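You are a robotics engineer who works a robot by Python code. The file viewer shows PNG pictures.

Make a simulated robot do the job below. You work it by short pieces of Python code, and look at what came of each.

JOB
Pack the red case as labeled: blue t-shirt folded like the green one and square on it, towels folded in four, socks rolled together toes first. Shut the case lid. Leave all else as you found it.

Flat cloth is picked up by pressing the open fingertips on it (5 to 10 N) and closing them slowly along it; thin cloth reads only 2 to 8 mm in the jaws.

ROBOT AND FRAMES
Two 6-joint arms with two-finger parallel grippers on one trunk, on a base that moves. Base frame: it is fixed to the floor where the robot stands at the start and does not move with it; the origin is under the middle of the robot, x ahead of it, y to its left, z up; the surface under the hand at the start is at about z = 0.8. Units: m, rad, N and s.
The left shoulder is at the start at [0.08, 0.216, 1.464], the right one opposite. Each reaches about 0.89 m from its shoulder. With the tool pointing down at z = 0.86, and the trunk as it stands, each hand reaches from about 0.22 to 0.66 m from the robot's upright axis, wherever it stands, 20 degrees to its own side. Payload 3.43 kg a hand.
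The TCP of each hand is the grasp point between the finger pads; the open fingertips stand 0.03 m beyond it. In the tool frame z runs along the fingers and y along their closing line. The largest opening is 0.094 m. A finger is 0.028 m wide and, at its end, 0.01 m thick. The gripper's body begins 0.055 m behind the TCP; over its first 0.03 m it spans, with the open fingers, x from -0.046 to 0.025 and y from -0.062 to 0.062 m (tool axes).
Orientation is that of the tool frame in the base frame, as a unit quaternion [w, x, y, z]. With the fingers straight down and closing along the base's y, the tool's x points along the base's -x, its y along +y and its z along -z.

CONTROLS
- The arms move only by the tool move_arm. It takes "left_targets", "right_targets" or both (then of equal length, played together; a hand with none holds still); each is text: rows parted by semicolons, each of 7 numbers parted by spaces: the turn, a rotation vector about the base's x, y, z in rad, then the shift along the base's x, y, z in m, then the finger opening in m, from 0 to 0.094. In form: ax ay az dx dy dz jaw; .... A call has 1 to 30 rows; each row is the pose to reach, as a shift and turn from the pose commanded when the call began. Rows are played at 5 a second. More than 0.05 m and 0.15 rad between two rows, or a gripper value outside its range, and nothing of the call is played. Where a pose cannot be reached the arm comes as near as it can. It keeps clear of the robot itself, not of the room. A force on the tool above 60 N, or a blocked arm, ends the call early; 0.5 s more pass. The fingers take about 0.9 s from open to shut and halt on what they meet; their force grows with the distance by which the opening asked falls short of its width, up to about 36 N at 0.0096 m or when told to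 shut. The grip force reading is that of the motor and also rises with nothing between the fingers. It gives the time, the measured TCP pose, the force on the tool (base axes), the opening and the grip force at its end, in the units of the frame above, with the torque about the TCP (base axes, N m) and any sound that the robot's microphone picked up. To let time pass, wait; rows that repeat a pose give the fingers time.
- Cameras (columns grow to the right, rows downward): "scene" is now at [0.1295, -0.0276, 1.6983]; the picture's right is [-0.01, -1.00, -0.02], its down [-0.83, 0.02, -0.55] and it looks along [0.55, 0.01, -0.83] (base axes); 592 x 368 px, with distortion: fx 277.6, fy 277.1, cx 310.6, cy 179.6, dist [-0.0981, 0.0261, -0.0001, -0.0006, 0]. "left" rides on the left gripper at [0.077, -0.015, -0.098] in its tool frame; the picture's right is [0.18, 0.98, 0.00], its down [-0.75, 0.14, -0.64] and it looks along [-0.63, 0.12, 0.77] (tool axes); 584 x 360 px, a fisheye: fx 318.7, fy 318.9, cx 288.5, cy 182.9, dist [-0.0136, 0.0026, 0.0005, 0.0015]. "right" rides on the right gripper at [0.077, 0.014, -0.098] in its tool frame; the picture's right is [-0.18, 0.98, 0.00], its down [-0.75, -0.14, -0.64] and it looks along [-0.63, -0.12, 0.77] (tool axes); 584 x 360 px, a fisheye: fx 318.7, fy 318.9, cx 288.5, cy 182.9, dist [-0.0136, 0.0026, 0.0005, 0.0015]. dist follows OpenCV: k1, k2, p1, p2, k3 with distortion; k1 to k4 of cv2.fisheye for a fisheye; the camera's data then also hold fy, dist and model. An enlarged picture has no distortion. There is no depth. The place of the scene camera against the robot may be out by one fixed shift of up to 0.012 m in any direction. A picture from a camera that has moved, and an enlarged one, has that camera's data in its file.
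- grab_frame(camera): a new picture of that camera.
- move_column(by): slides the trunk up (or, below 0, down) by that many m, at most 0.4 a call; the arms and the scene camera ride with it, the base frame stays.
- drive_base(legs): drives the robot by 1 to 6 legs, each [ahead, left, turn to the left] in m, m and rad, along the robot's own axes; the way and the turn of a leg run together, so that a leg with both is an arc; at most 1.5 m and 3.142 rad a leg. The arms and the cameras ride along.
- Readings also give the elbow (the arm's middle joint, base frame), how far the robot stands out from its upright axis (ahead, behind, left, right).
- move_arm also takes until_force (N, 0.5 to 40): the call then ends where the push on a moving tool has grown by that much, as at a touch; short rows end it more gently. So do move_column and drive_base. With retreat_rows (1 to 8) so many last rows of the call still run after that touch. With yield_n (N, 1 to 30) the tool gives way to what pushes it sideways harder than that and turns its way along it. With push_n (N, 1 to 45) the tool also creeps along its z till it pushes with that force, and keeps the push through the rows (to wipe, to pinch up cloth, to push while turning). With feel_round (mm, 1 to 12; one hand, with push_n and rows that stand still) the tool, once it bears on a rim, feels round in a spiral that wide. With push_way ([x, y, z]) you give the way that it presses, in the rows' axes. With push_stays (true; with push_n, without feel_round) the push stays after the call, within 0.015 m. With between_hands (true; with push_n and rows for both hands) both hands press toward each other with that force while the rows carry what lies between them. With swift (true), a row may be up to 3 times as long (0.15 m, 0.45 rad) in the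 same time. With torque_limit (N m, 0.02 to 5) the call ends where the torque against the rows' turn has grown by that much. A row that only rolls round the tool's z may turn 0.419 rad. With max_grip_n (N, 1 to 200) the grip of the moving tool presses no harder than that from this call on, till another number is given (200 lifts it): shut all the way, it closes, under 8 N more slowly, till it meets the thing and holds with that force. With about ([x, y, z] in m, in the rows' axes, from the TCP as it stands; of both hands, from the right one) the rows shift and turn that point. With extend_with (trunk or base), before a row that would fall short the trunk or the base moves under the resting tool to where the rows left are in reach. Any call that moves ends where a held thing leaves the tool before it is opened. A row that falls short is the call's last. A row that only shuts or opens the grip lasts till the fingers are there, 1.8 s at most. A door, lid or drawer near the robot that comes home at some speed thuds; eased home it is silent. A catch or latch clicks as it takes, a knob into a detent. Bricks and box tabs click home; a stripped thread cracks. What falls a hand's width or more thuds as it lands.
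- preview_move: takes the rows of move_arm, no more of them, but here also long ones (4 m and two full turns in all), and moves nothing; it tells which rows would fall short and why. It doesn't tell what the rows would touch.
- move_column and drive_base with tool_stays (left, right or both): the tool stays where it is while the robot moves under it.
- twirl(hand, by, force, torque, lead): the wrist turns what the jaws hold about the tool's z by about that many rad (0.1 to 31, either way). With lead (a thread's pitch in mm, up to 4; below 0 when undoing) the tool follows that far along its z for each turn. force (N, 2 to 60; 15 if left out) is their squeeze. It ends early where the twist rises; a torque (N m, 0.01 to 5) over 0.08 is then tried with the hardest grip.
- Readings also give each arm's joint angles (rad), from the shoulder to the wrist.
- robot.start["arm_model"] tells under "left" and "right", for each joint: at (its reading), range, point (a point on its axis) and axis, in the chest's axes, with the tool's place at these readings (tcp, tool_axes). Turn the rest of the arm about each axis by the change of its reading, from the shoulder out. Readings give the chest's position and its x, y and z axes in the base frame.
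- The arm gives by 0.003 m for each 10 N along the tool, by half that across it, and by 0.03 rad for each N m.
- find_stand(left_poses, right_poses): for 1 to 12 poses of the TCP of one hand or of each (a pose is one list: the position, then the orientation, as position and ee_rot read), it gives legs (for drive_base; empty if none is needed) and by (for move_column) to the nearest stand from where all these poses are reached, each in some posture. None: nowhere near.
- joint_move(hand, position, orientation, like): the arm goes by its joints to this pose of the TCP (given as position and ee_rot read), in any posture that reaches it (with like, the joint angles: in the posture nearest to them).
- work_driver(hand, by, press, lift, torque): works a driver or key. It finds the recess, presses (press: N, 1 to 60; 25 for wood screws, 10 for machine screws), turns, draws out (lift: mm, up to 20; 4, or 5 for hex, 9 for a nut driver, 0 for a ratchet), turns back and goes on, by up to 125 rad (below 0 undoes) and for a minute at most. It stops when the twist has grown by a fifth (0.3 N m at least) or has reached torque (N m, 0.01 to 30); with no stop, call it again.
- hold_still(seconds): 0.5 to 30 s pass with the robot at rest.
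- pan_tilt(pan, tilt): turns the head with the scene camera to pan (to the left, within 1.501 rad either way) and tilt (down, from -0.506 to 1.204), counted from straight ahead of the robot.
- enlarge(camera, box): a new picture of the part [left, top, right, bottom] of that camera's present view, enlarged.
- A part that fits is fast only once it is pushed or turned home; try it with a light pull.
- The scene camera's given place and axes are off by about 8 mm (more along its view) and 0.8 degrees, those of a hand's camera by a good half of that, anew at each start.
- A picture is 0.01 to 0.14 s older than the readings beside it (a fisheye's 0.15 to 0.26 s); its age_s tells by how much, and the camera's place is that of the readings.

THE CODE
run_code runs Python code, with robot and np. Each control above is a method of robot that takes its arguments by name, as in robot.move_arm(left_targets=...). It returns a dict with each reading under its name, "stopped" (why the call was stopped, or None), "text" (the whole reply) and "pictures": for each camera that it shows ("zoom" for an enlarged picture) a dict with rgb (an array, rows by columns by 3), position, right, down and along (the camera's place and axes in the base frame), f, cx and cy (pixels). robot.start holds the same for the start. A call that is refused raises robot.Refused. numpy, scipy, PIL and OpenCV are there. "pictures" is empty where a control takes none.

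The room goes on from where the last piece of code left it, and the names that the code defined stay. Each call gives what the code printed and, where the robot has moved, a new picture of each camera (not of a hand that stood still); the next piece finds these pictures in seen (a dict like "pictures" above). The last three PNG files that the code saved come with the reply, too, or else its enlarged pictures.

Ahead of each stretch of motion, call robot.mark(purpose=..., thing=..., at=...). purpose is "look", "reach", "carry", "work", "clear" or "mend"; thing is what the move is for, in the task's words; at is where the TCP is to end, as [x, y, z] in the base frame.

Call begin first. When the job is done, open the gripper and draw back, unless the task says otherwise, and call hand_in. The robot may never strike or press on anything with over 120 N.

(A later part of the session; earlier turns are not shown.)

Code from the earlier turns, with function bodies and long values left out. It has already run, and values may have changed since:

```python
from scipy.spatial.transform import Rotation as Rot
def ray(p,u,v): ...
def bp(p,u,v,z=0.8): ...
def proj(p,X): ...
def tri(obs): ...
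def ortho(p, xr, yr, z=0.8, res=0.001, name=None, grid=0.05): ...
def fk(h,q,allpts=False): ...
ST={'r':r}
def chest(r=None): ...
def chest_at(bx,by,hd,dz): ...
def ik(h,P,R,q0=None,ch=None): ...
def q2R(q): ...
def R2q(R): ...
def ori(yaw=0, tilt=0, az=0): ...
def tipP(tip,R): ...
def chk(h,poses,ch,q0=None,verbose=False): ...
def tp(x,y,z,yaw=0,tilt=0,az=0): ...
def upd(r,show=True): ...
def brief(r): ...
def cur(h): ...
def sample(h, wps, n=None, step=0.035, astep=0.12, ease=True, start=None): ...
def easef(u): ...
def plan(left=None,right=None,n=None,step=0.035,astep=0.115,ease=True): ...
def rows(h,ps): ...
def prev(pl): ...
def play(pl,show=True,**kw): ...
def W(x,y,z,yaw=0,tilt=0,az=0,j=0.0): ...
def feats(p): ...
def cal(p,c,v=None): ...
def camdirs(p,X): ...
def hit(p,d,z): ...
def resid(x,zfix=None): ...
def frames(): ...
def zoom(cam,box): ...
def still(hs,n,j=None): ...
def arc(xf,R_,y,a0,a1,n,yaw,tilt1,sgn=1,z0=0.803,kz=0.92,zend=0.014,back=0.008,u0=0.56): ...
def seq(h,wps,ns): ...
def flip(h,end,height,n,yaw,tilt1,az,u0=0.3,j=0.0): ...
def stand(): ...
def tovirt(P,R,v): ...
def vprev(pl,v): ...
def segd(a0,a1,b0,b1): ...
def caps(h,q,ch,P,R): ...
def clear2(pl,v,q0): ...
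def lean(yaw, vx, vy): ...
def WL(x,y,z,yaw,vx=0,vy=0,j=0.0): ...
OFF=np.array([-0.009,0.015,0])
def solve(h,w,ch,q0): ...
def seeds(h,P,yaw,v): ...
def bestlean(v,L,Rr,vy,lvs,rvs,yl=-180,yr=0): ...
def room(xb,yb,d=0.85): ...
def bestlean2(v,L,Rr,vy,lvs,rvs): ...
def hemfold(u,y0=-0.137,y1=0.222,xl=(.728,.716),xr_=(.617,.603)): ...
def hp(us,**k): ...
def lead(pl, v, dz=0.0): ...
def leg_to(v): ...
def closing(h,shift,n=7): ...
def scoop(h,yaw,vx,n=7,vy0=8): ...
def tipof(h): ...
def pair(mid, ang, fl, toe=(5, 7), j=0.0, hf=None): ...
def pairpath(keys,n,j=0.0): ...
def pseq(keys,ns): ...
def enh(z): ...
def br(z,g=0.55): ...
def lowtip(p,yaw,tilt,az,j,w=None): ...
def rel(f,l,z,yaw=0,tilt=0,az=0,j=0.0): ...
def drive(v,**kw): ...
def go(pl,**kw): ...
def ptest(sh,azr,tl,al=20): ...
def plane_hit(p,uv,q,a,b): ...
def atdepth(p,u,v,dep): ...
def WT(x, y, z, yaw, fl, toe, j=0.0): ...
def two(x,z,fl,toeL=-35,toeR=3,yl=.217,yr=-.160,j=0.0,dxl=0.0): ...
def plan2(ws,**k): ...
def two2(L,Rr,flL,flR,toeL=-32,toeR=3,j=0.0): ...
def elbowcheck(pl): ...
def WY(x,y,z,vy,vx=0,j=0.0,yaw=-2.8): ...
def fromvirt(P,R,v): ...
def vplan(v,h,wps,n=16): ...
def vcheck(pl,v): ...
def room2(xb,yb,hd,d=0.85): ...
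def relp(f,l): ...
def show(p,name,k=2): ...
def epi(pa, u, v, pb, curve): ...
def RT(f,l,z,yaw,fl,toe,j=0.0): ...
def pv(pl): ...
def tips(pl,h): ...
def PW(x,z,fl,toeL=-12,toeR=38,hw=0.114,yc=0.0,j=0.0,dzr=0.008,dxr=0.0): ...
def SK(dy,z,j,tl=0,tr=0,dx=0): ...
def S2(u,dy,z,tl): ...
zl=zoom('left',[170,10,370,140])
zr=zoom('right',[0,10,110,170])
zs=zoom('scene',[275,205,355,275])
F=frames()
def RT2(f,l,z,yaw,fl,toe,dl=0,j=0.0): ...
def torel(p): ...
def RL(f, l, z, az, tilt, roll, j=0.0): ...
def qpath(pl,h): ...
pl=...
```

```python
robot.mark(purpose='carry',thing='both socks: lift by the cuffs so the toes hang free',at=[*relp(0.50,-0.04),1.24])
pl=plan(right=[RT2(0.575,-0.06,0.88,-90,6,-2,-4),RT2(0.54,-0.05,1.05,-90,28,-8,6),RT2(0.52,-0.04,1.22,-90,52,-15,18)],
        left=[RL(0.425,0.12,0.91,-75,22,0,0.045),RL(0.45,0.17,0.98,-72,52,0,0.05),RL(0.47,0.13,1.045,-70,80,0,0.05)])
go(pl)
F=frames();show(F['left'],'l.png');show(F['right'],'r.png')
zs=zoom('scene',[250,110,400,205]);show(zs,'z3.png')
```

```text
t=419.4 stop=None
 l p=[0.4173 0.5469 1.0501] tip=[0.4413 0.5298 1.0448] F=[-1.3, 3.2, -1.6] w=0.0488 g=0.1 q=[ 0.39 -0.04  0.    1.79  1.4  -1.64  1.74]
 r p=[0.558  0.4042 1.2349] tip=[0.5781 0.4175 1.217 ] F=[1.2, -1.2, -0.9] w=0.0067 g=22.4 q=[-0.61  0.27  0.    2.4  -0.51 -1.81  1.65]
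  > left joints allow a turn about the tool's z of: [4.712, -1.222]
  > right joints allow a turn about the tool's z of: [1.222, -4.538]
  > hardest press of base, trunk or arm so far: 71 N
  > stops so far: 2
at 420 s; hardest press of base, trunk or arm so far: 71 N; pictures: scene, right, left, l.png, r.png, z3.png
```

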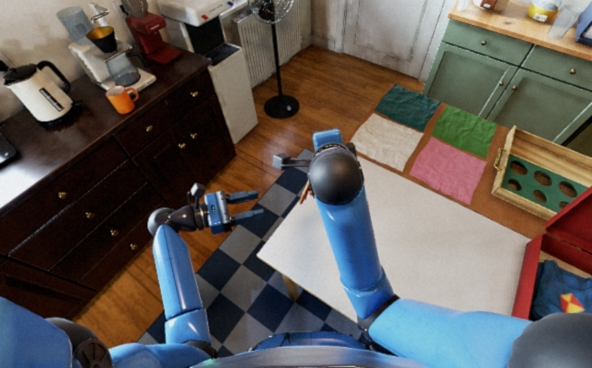

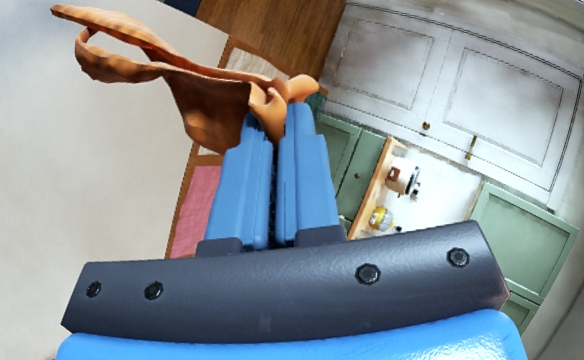

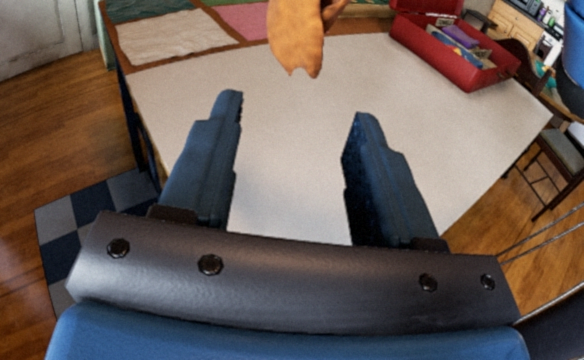

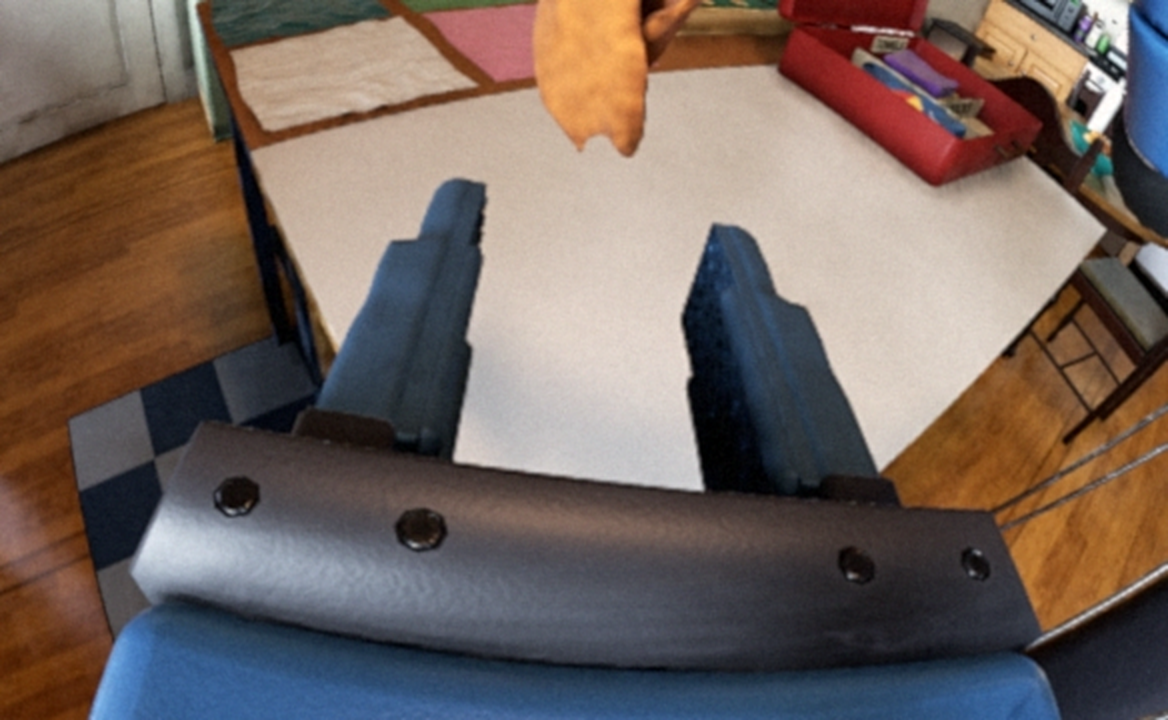

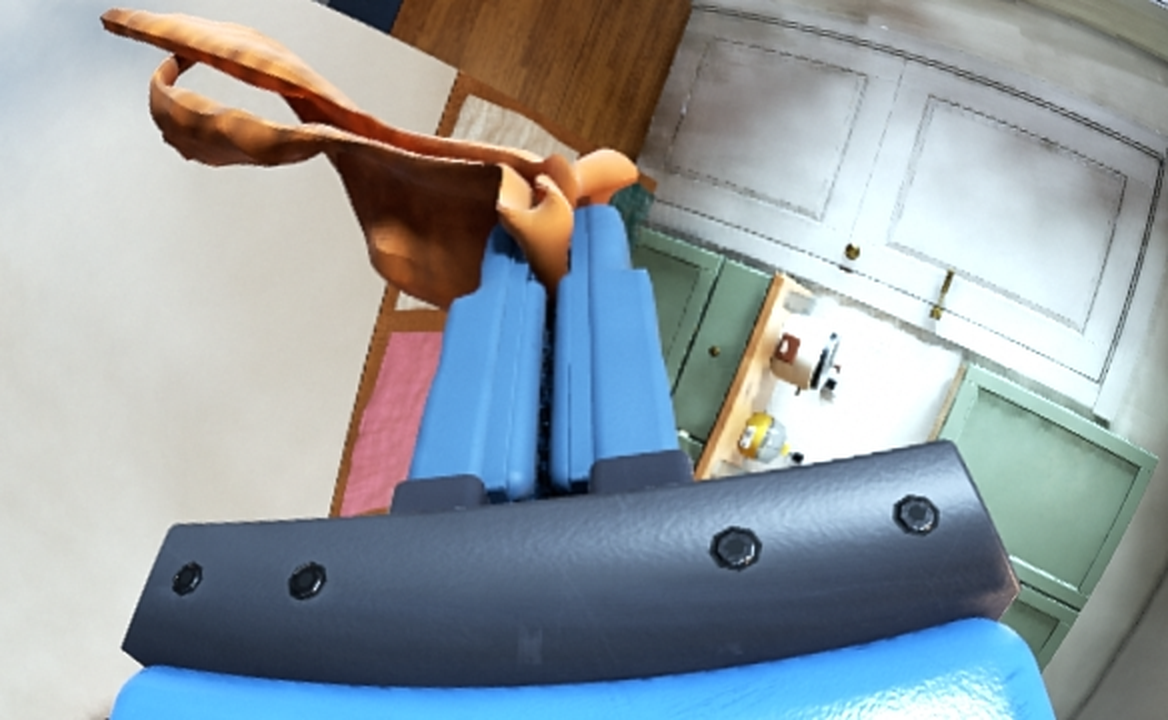

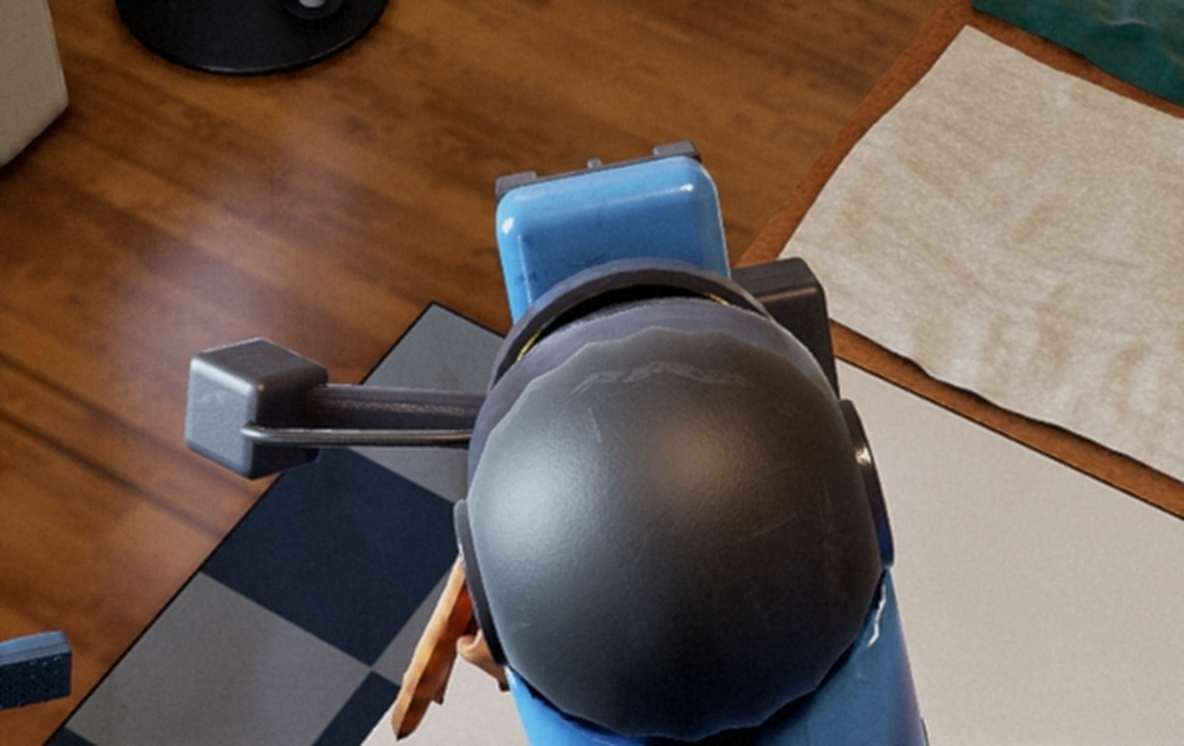

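```python
zr=zoom('right',[30,0,230,150]);show(zr,'z.png')
zl=zoom('left',[240,0,380,100]);show(zl,'z2.png',1.5)
zs=zoom('scene',[280,165,340,215]);show(zs,'z3.png',1.5)
```

```text
at 420 s; hardest press of base, trunk or arm so far: 71 N; pictures: z.png, z2.png, z3.png
```

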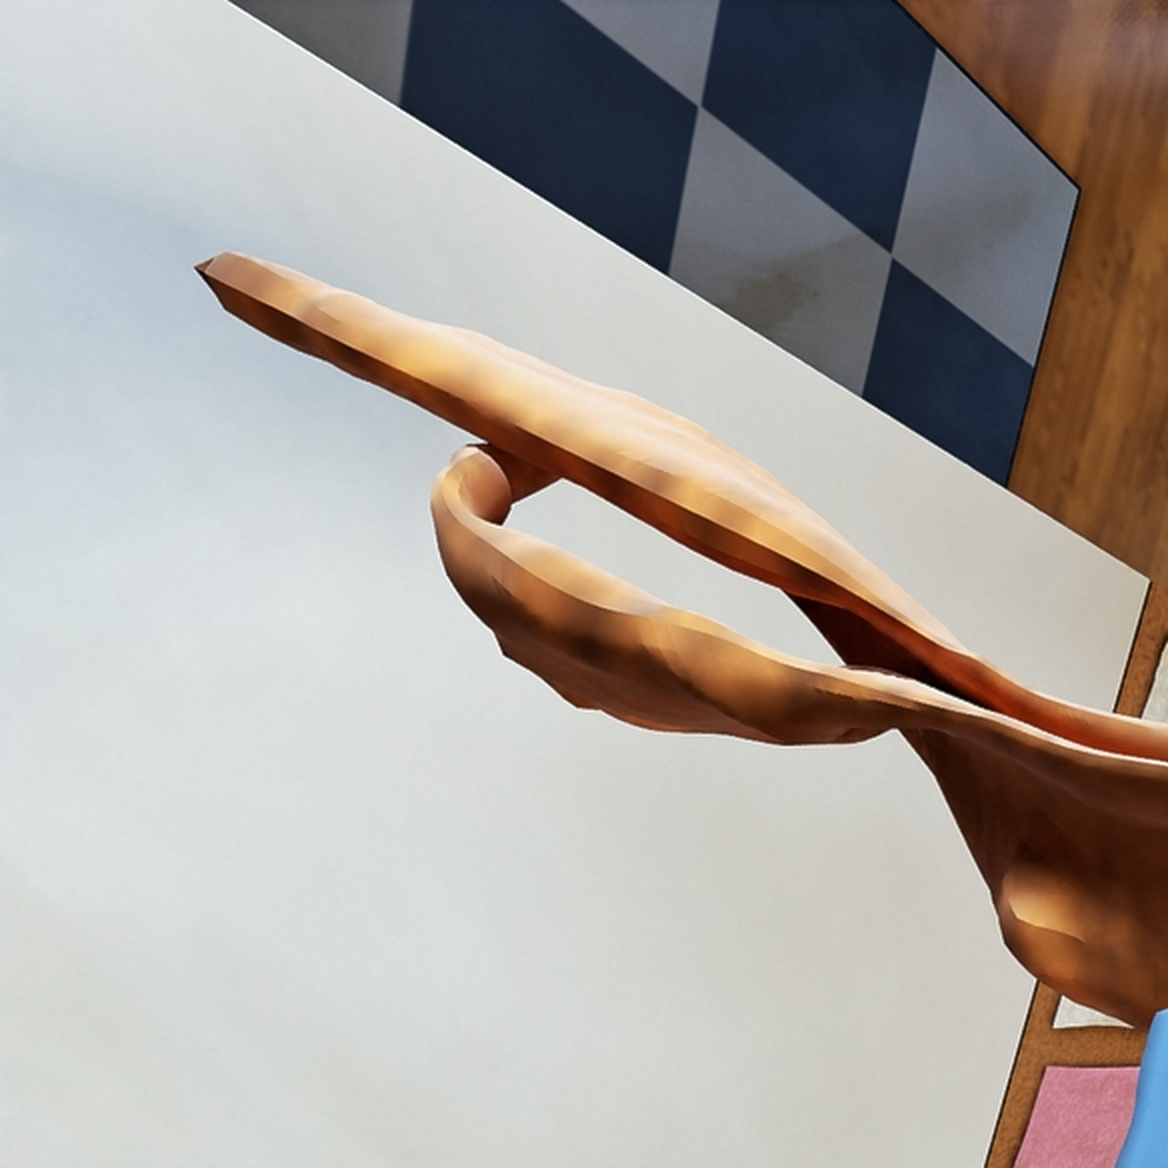

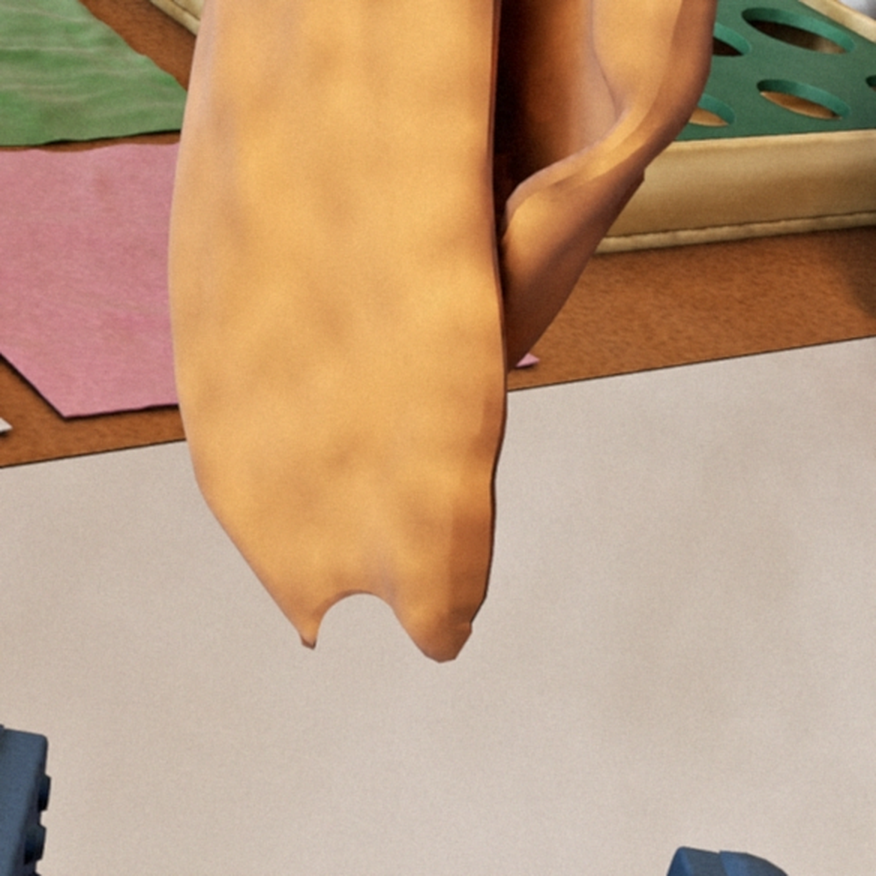

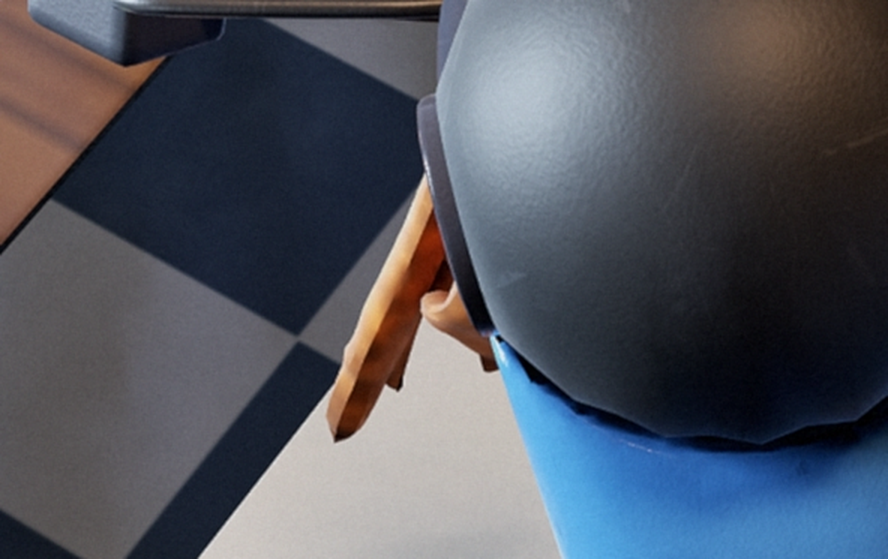

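```python
Pn=tri([(zl,295,440),(zs,225,293),(zr,98,134)]);print('A near prong',torel(Pn[0]),Pn[1])
Pf=tri([(zl,207,432),(zs,264,259)]);print('A far prong?',torel(Pf[0]),Pf[1])
print('B tip?',[ (torel(x[0]),x[1]) for x in [tri([(zl,337,245),(zs,325,246)]),tri([(zl,338,140),(zs,281,203),(zr,228,225)]),tri([(zl,412,78),(zr,232,250)]),tri([(zl,412,78),(zs,305,190)])]])
edgeR=[(98,134),(150,160),(230,205),(330,258),(400,295),(450,322),(520,360)]
for uv in [(326,390),(333,280),(331,150),(330,10)]:
    X,e,_=epi(zl,*uv,zr,edgeR);print('A instep',torel(X),e)
print(torel(tipof('right')),torel(zl['position']),torel(zr['position']),torel(zs['position']))
```

```text
A near prong [0.4851 0.0266 1.0087] [0.0010496071910809932, 0.00199607921814533, 0.0019914563580812734]
A far prong? [0.5085 0.0105 0.9933] [0.0007046241787054405, 0.0007046241787053656]
B tip? [(array([ 0.4932, -0.0125,  1.0313]), [0.0025394179054746883, 0.0025394179054748817]), (array([0.4949, 0.005 , 1.0565]), [0.0025247273932042322, 0.0023362177018813384, 0.0019336680902895917]), (array([0.4874, 0.0023, 1.0705]), [0.00021715196208046194, 0.00021715196208055743]), (array([ 0.4892, -0.0053,  1.0689]), [0.0009959683731178266, 0.0009959683731178722])]
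A instep [0.4822 0.0287 1.0233] 0.0
A instep [0.4876 0.0226 1.041 ] 0.0002
A instep [0.4966 0.012  1.0583] 0.0001
A instep [0.5049 0.0027 1.0764] 0.0001
[ 0.5195 -0.0408  1.217 ] [0.4479 0.2405 1.1375] [0.4209 0.0396 1.2943] [ 0.1018 -0.0033  1.6754]
at 420 s; hardest press of base, trunk or arm so far: 71 N; pictures: none, as the robot has not moved
```

```python
robot.mark(purpose='reach',thing='toes of both socks',at=[*relp(0.485,0.02),1.045])
pl=plan(left=[RL(0.455,0.052,1.065,-45,66,0,0.055)],n=6)
print(pv(pl),qpath(pl,'left')[-1]);go(pl)
F=frames();show(F['left'],'l.png')
zl=zoom('left',[210,0,390,150]);show(zl,'z2.png',1.8)
zr=zoom('right',[30,0,230,150]);show(zr,'z.png',1.5)
```

```text
([], 'every row is in reach') [-0.08 -0.32  0.    2.29  0.73 -1.08  2.39  0.  ]
t=421.6 stop=None
 l p=[0.4449 0.4627 1.0768] tip=[0.4719 0.4579 1.0648] F=[0.7, 2.1, -1.1] w=0.0548 g=0.0 q=[-0.06 -0.33  0.    2.28  0.77 -1.06  2.36]
 r p=[0.5583 0.4046 1.2344] tip=[0.5784 0.4179 1.2165] F=[1.2, -1.0, -0.6] w=0.0067 g=22.9 q=[-0.61  0.27  0.    2.4  -0.51 -1.81  1.65]
  > left joints allow a turn about the tool's z of: [5.236, -0.524]
  > hardest press of base, trunk or arm so far: 71 N
  > stops so far: 2
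at 422 s; hardest press of base, trunk or arm so far: 71 N; pictures: scene, left, l.png, z2.png, z.png
```

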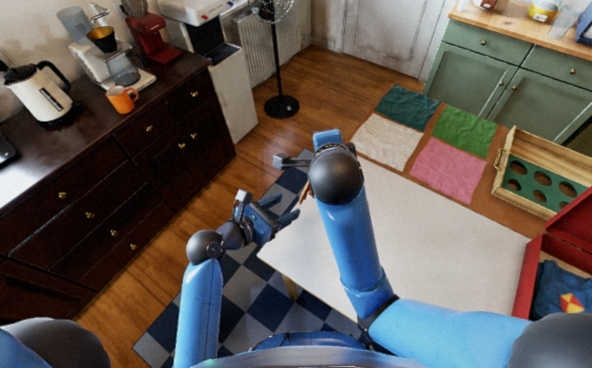

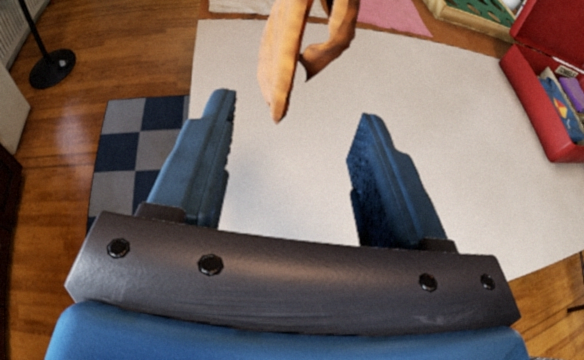

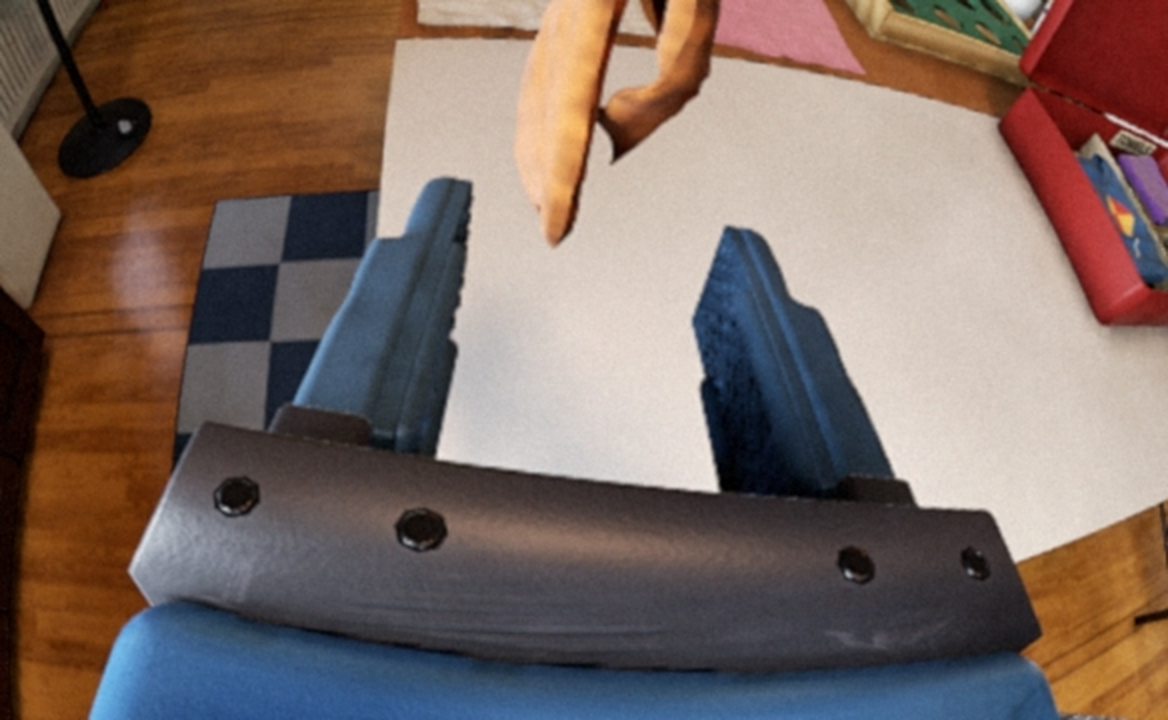

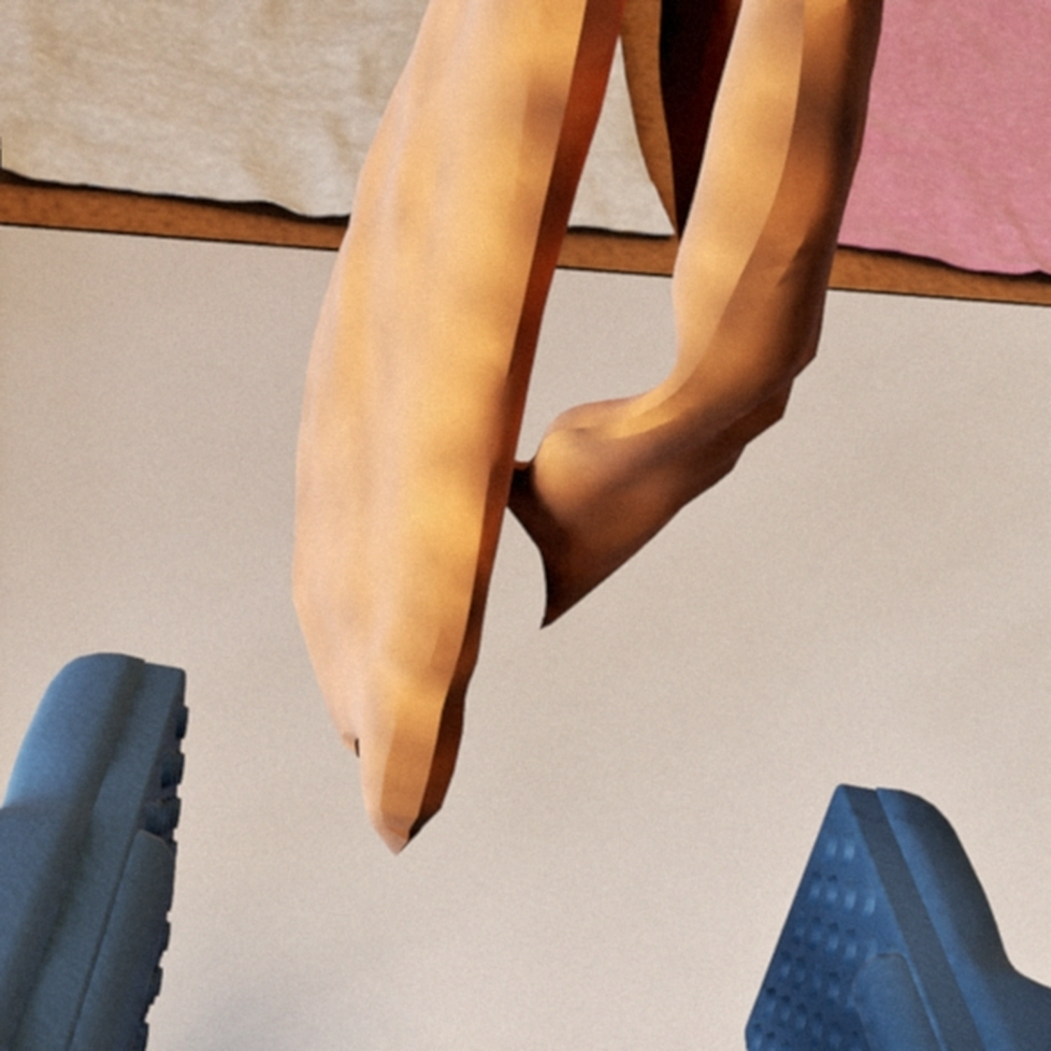

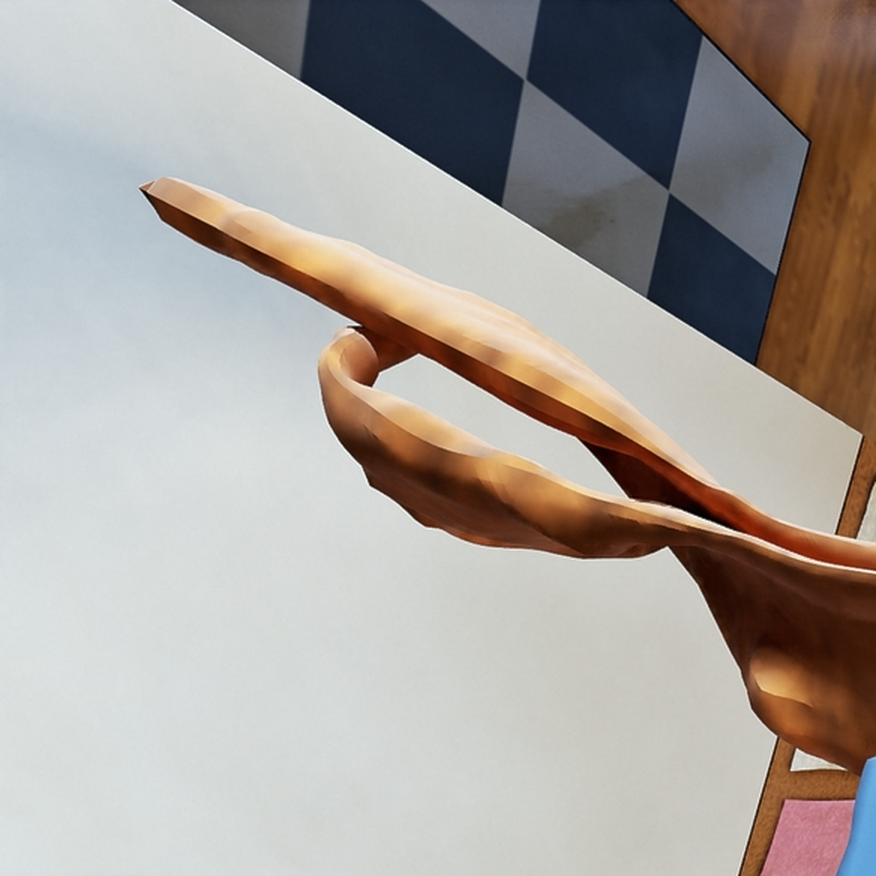

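```python
P,R=cur('left');T=tipof('left')
tf=lambda X:np.round(R.T@(X-T),4)
zs=zoom('scene',[280,165,340,215]);show(zs,'z3.png',1.5)
x=tri([(zl,221,474),(zr,93,124)]);print('A prong',tf(x[0]),x[1])
x=tri([(zl,198,419),(zs,264,259)]);print('A far prong',tf(x[0]),x[1])
x=tri([(zl,301,349),(zs,325,246)]);print('B sole tip',tf(x[0]),x[1])
eA=[(95,126),(110,140),(160,166),(230,195),(290,222),(350,252),(410,282),(450,310),(490,330)]
for uv in [(245,400),(268,300),(287,200),(305,100),(325,5)]:
    X,e,_=epi(zl,*uv,zr,eA);print('A instep',uv,tf(X),e)
eB=[(238,217),(224,226),(218,245),(240,262),(300,292),(340,308),(380,326),(420,340),(470,348)]
for uv in [(315,236),(345,238),(375,208),(410,150),(435,85),(445,5)]:
    X,e,_=epi(zl,*uv,zr,eB);print('B instep',uv,tf(X),e)
print('cuff grip',tf(tipof('right')))
```

```text
A prong [-0.0313 -0.0043  0.0522] [0.0005806003312209903, 0.0005806003312209744]
A far prong [-0.0403 -0.0091  0.0931] [0.0010195448628390745, 0.0010195448628391695]
B sole tip [-0.0158  0.0137  0.0933] [0.0002990154257191973, 0.0002990154257190583]
A instep (245, 400) [-0.0122 -0.0016  0.0511] 0.0
A instep (268, 300) [ 0.0106 -0.0009  0.0486] 0.0001
A instep (287, 200) [ 0.0293 -0.0011  0.0474] 0.0001
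A instep (305, 100) [ 0.0451 -0.0013  0.049 ] 0.0001
A instep (325, 5) [ 0.0587 -0.001   0.05  ] 0.0001
B instep (315, 236) [0.0228 0.0059 0.0527] 0.0
B instep (345, 238) [0.0198 0.0138 0.0666] 0.0
B instep (375, 208) [0.0316 0.0144 0.0447] 0.0001
B instep (410, 150) [0.0435 0.0158 0.0343] 0.0001
B instep (435, 85) [0.0527 0.0173 0.0359] 0.0
B instep (445, 5) [0.0638 0.012  0.017 ] 0.0
cuff grip [0.1838 0.0211 0.0415]
at 422 s; hardest press of base, trunk or arm so far: 71 N; pictures: z3.png
```

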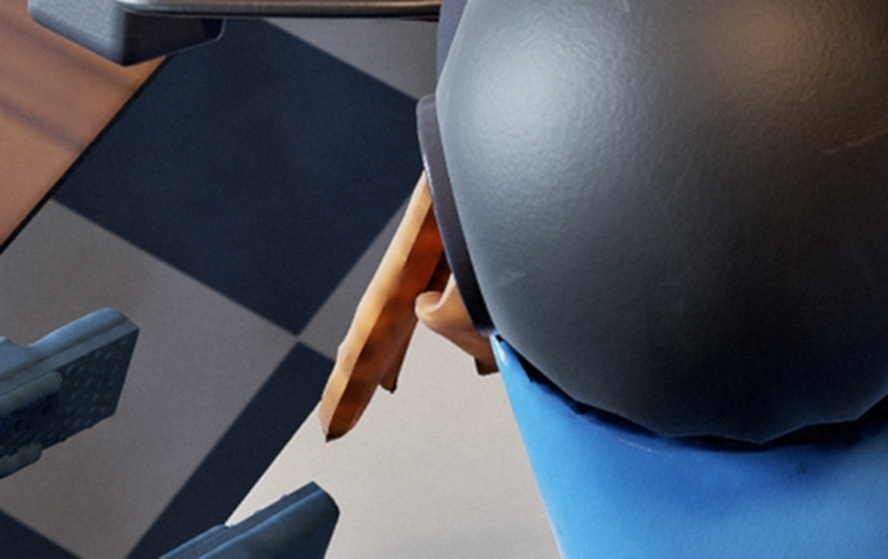

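```python
P0,R0=cur('left')
def TP(x,y,z,j): return (P0+R0@np.array([x,y,z]),R0,j)
ps=[TP(0.014,0.004,0.012,0.06),TP(0.032,0.009,0.035,0.06),TP(0.041,0.01,0.062,0.06),TP(0.042,0.01,0.08,0.055),TP(0.042,0.008,0.082,0.04),TP(0.040,0.006,0.082,0.028),TP(0.036,0.004,0.082,0.018),TP(0.031,0.003,0.082,0.013),TP(0.026,0.003,0.082,0.012)]
pl={'left':ps};print(pv(pl));go(pl)
F=frames();show(F['left'],'l.png')
zr=zoom('right',[30,0,230,150]);show(zr,'z.png',1.5)
zs=zoom('scene',[270,160,340,215]);show(zs,'z3.png',1.5)
```

```text
([], 'every row is in reach')
t=424.6 stop=None
 l p=[0.5286 0.4439 1.068 ] tip=[0.5556 0.439  1.0559] F=[0.2, 2.3, -2.2] w=0.0122 g=0.0 q=[-0.26 -0.14  0.    2.1   0.6  -0.94  2.54]
 r p=[0.5584 0.4047 1.2343] tip=[0.5785 0.418  1.2164] F=[1.2, -1.1, -0.8] w=0.0067 g=22.4 q=[-0.61  0.27  0.    2.4  -0.51 -1.81  1.65]
  > left joints allow a turn about the tool's z of: [5.411, -0.349]
  > hardest press of base, trunk or arm so far: 71 N
  > stops so far: 2
at 425 s; hardest press of base, trunk or arm so far: 71 N; pictures: scene, left, l.png, z.png, z3.png
```

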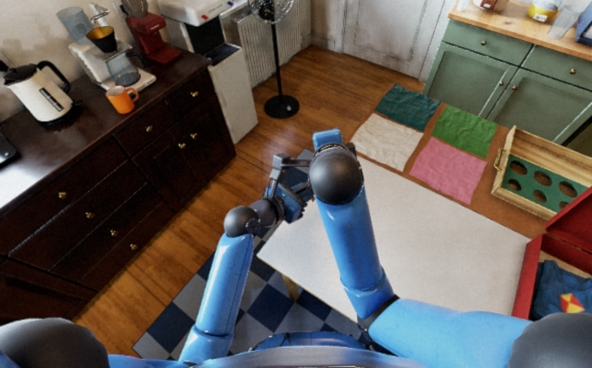

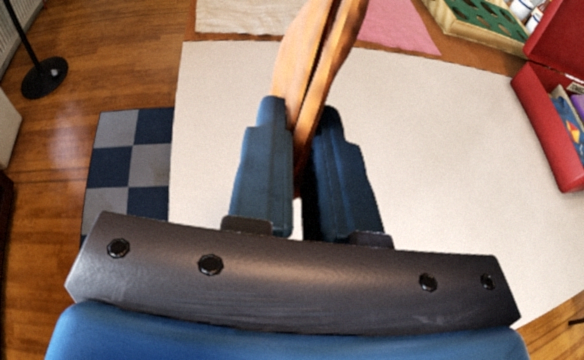

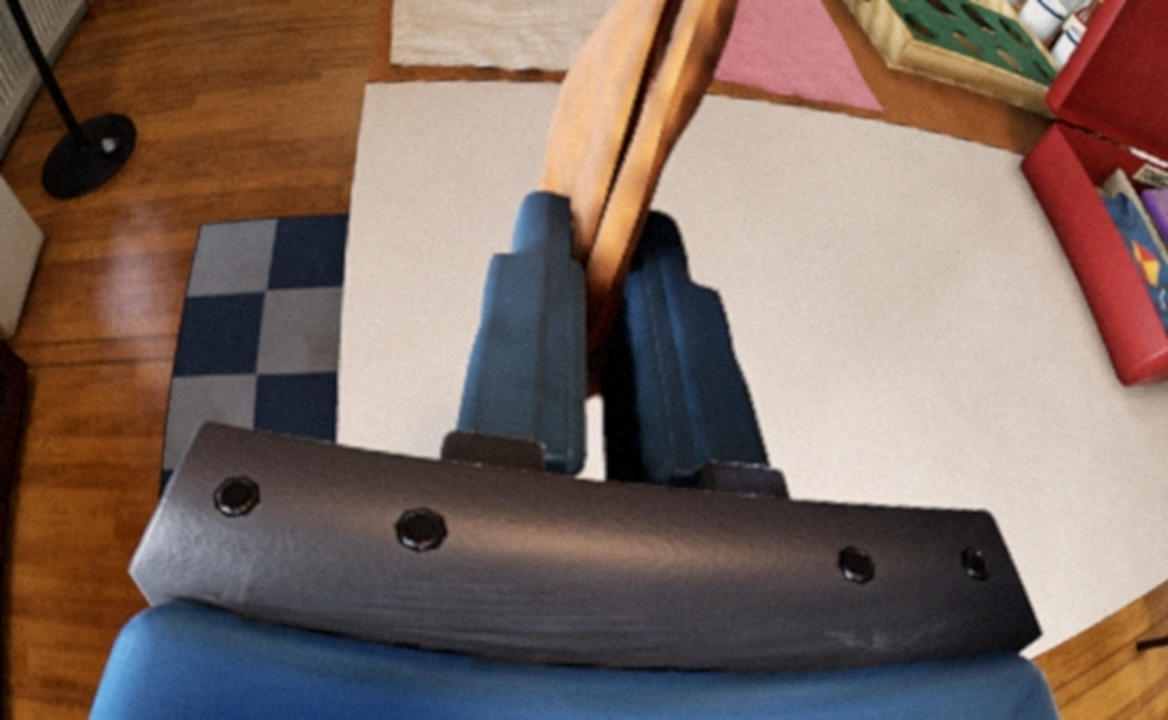

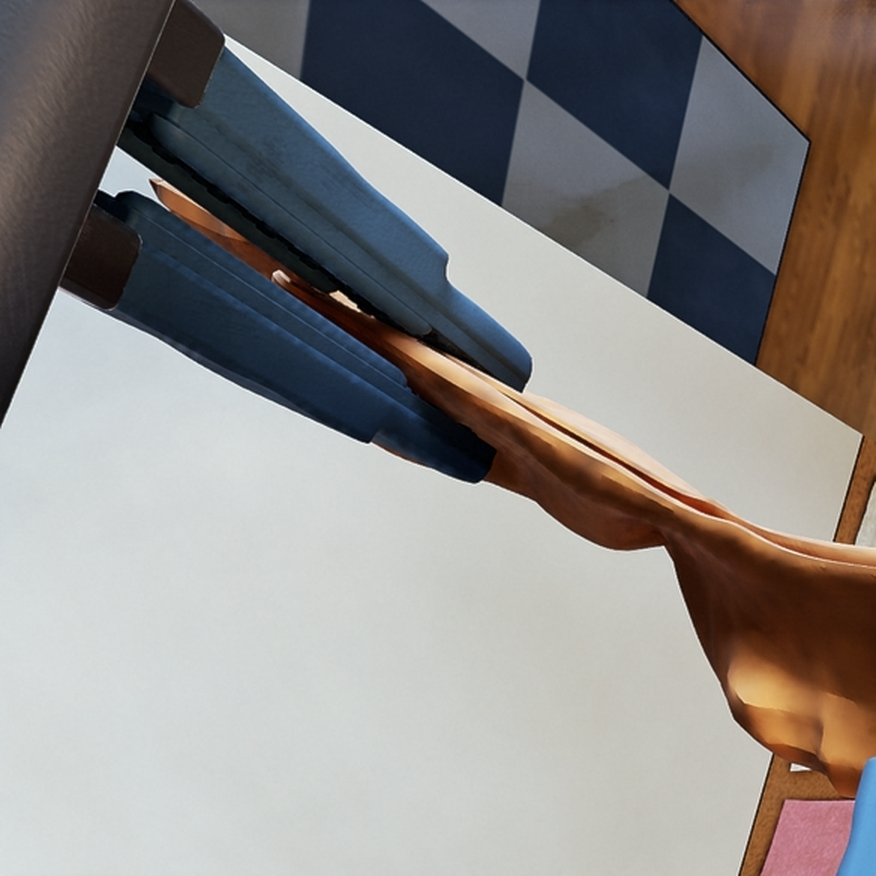

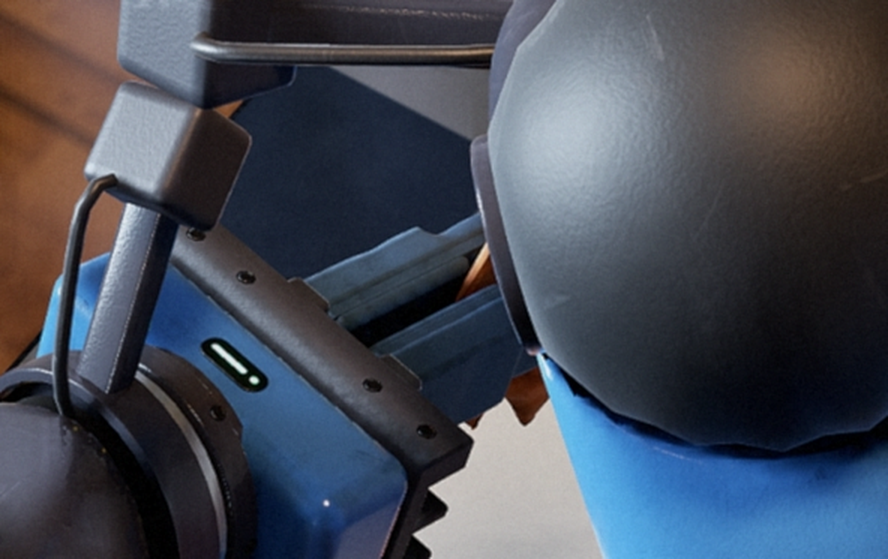

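```python
def onplane(p,u,v,X0,n):
    d=ray(p,u,v);return p['position']+d*np.dot(X0-p['position'],n)/np.dot(d,n)
for uv in [(100,121),(183,183)]:
    print(uv,[tf(onplane(zr,*uv,T+R[:,2]*zz,R[:,2])) for zz in (0.04,0.05,0.06)])
print(tri([(zs,348,284),(zr,100,121)]))
for uv in [(315,285),(350,283)]: print(uv,[tf(onplane(zs,*uv,T+R[:,1]*yy,R[:,1])) for yy in (-0.004,0.003,0.01)])
z4=zoom('right',[40,15,150,95]);show(z4,'z.png',1.5)
z5=zoom('left',[250,100,350,230]);show(z5,'z2.png',1.5)
```

```text
(100, 121) [array([-0.0109, -0.0035,  0.04  ]), array([-0.0256, -0.0061,  0.05  ]), array([-0.0404, -0.0087,  0.06  ])]
(183, 183) [array([0.0201, 0.0029, 0.04  ]), array([0.0074, 0.0007, 0.05  ]), array([-0.0052, -0.0014,  0.06  ])]
(array([0.5229, 0.4427, 1.0103]), [0.02046621296022023, 0.020466212960220418])
(315, 285) [array([-0.0512, -0.004 ,  0.101 ]), array([-0.0387,  0.003 ,  0.0882]), array([-0.0262,  0.01  ,  0.0753])]
(350, 283) [array([-0.0653, -0.004 ,  0.1308]), array([-0.0525,  0.003 ,  0.1173]), array([-0.0396,  0.01  ,  0.1038])]
at 425 s; hardest press of base, trunk or arm so far: 71 N; pictures: z.png, z2.png
```

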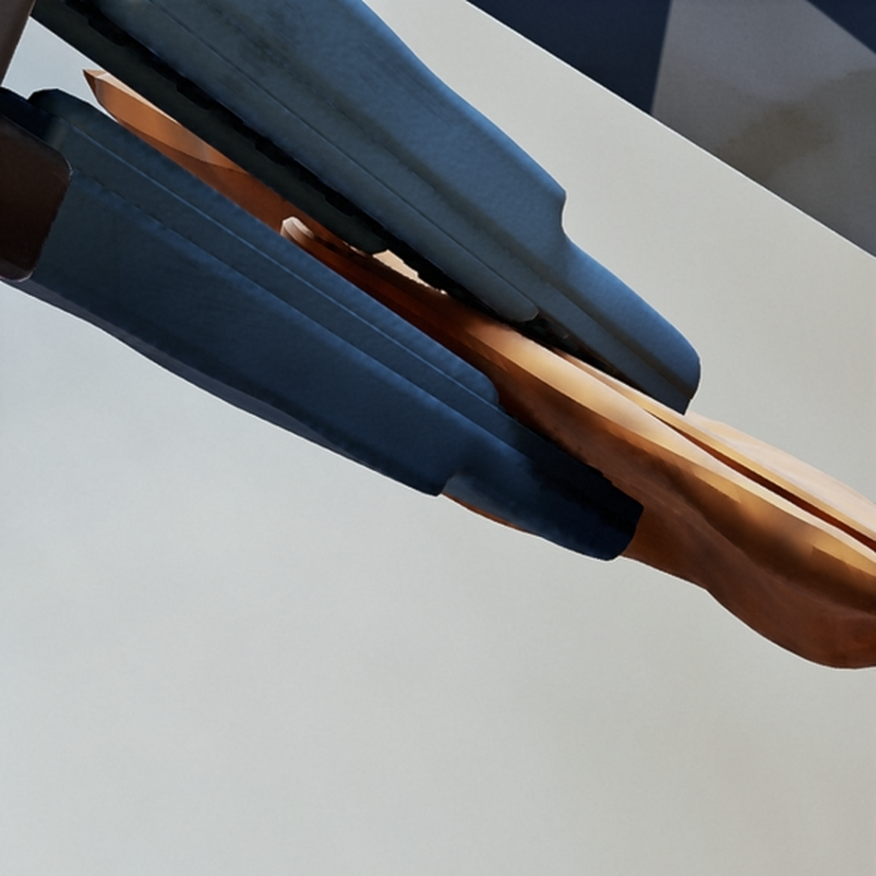

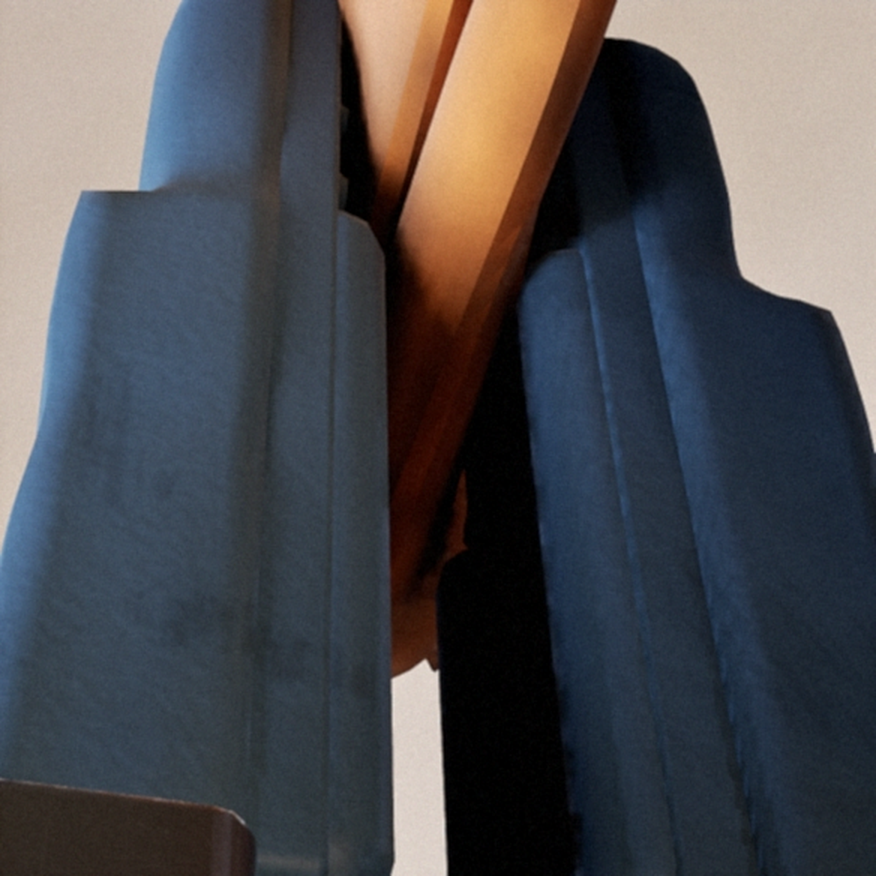

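```python
ps=[TP(0.018,0.003,0.082,0.012),TP(0.011,0.003,0.082,0.012),TP(0.010,0.003,0.082,0.012)]+[TP(0.010,0.003,0.082,0.0)]*3
go({'left':ps})
F=frames();show(F['left'],'l.png')
zr=zoom('right',[30,0,230,150]);show(zr,'z.png',1.5)
```

```text
t=426.7 stop=None
 l p=[0.5228 0.4461 1.0526] tip=[0.5498 0.4412 1.0406] F=[-0.5, 2.7, -0.8] w=0.0063 g=22.5 q=[-0.25 -0.17  0.    2.07  0.63 -0.91  2.49]
 r p=[0.5584 0.4047 1.2342] tip=[0.5785 0.418  1.2163] F=[1.0, -1.0, -1.2] w=0.0067 g=22.7 q=[-0.61  0.27  0.    2.4  -0.51 -1.81  1.65]
  > left joints allow a turn about the tool's z of: [5.411, -0.524]
  > hardest press of base, trunk or arm so far: 71 N
  > stops so far: 2
at 427 s; hardest press of base, trunk or arm so far: 71 N; pictures: scene, left, l.png, z.png
```

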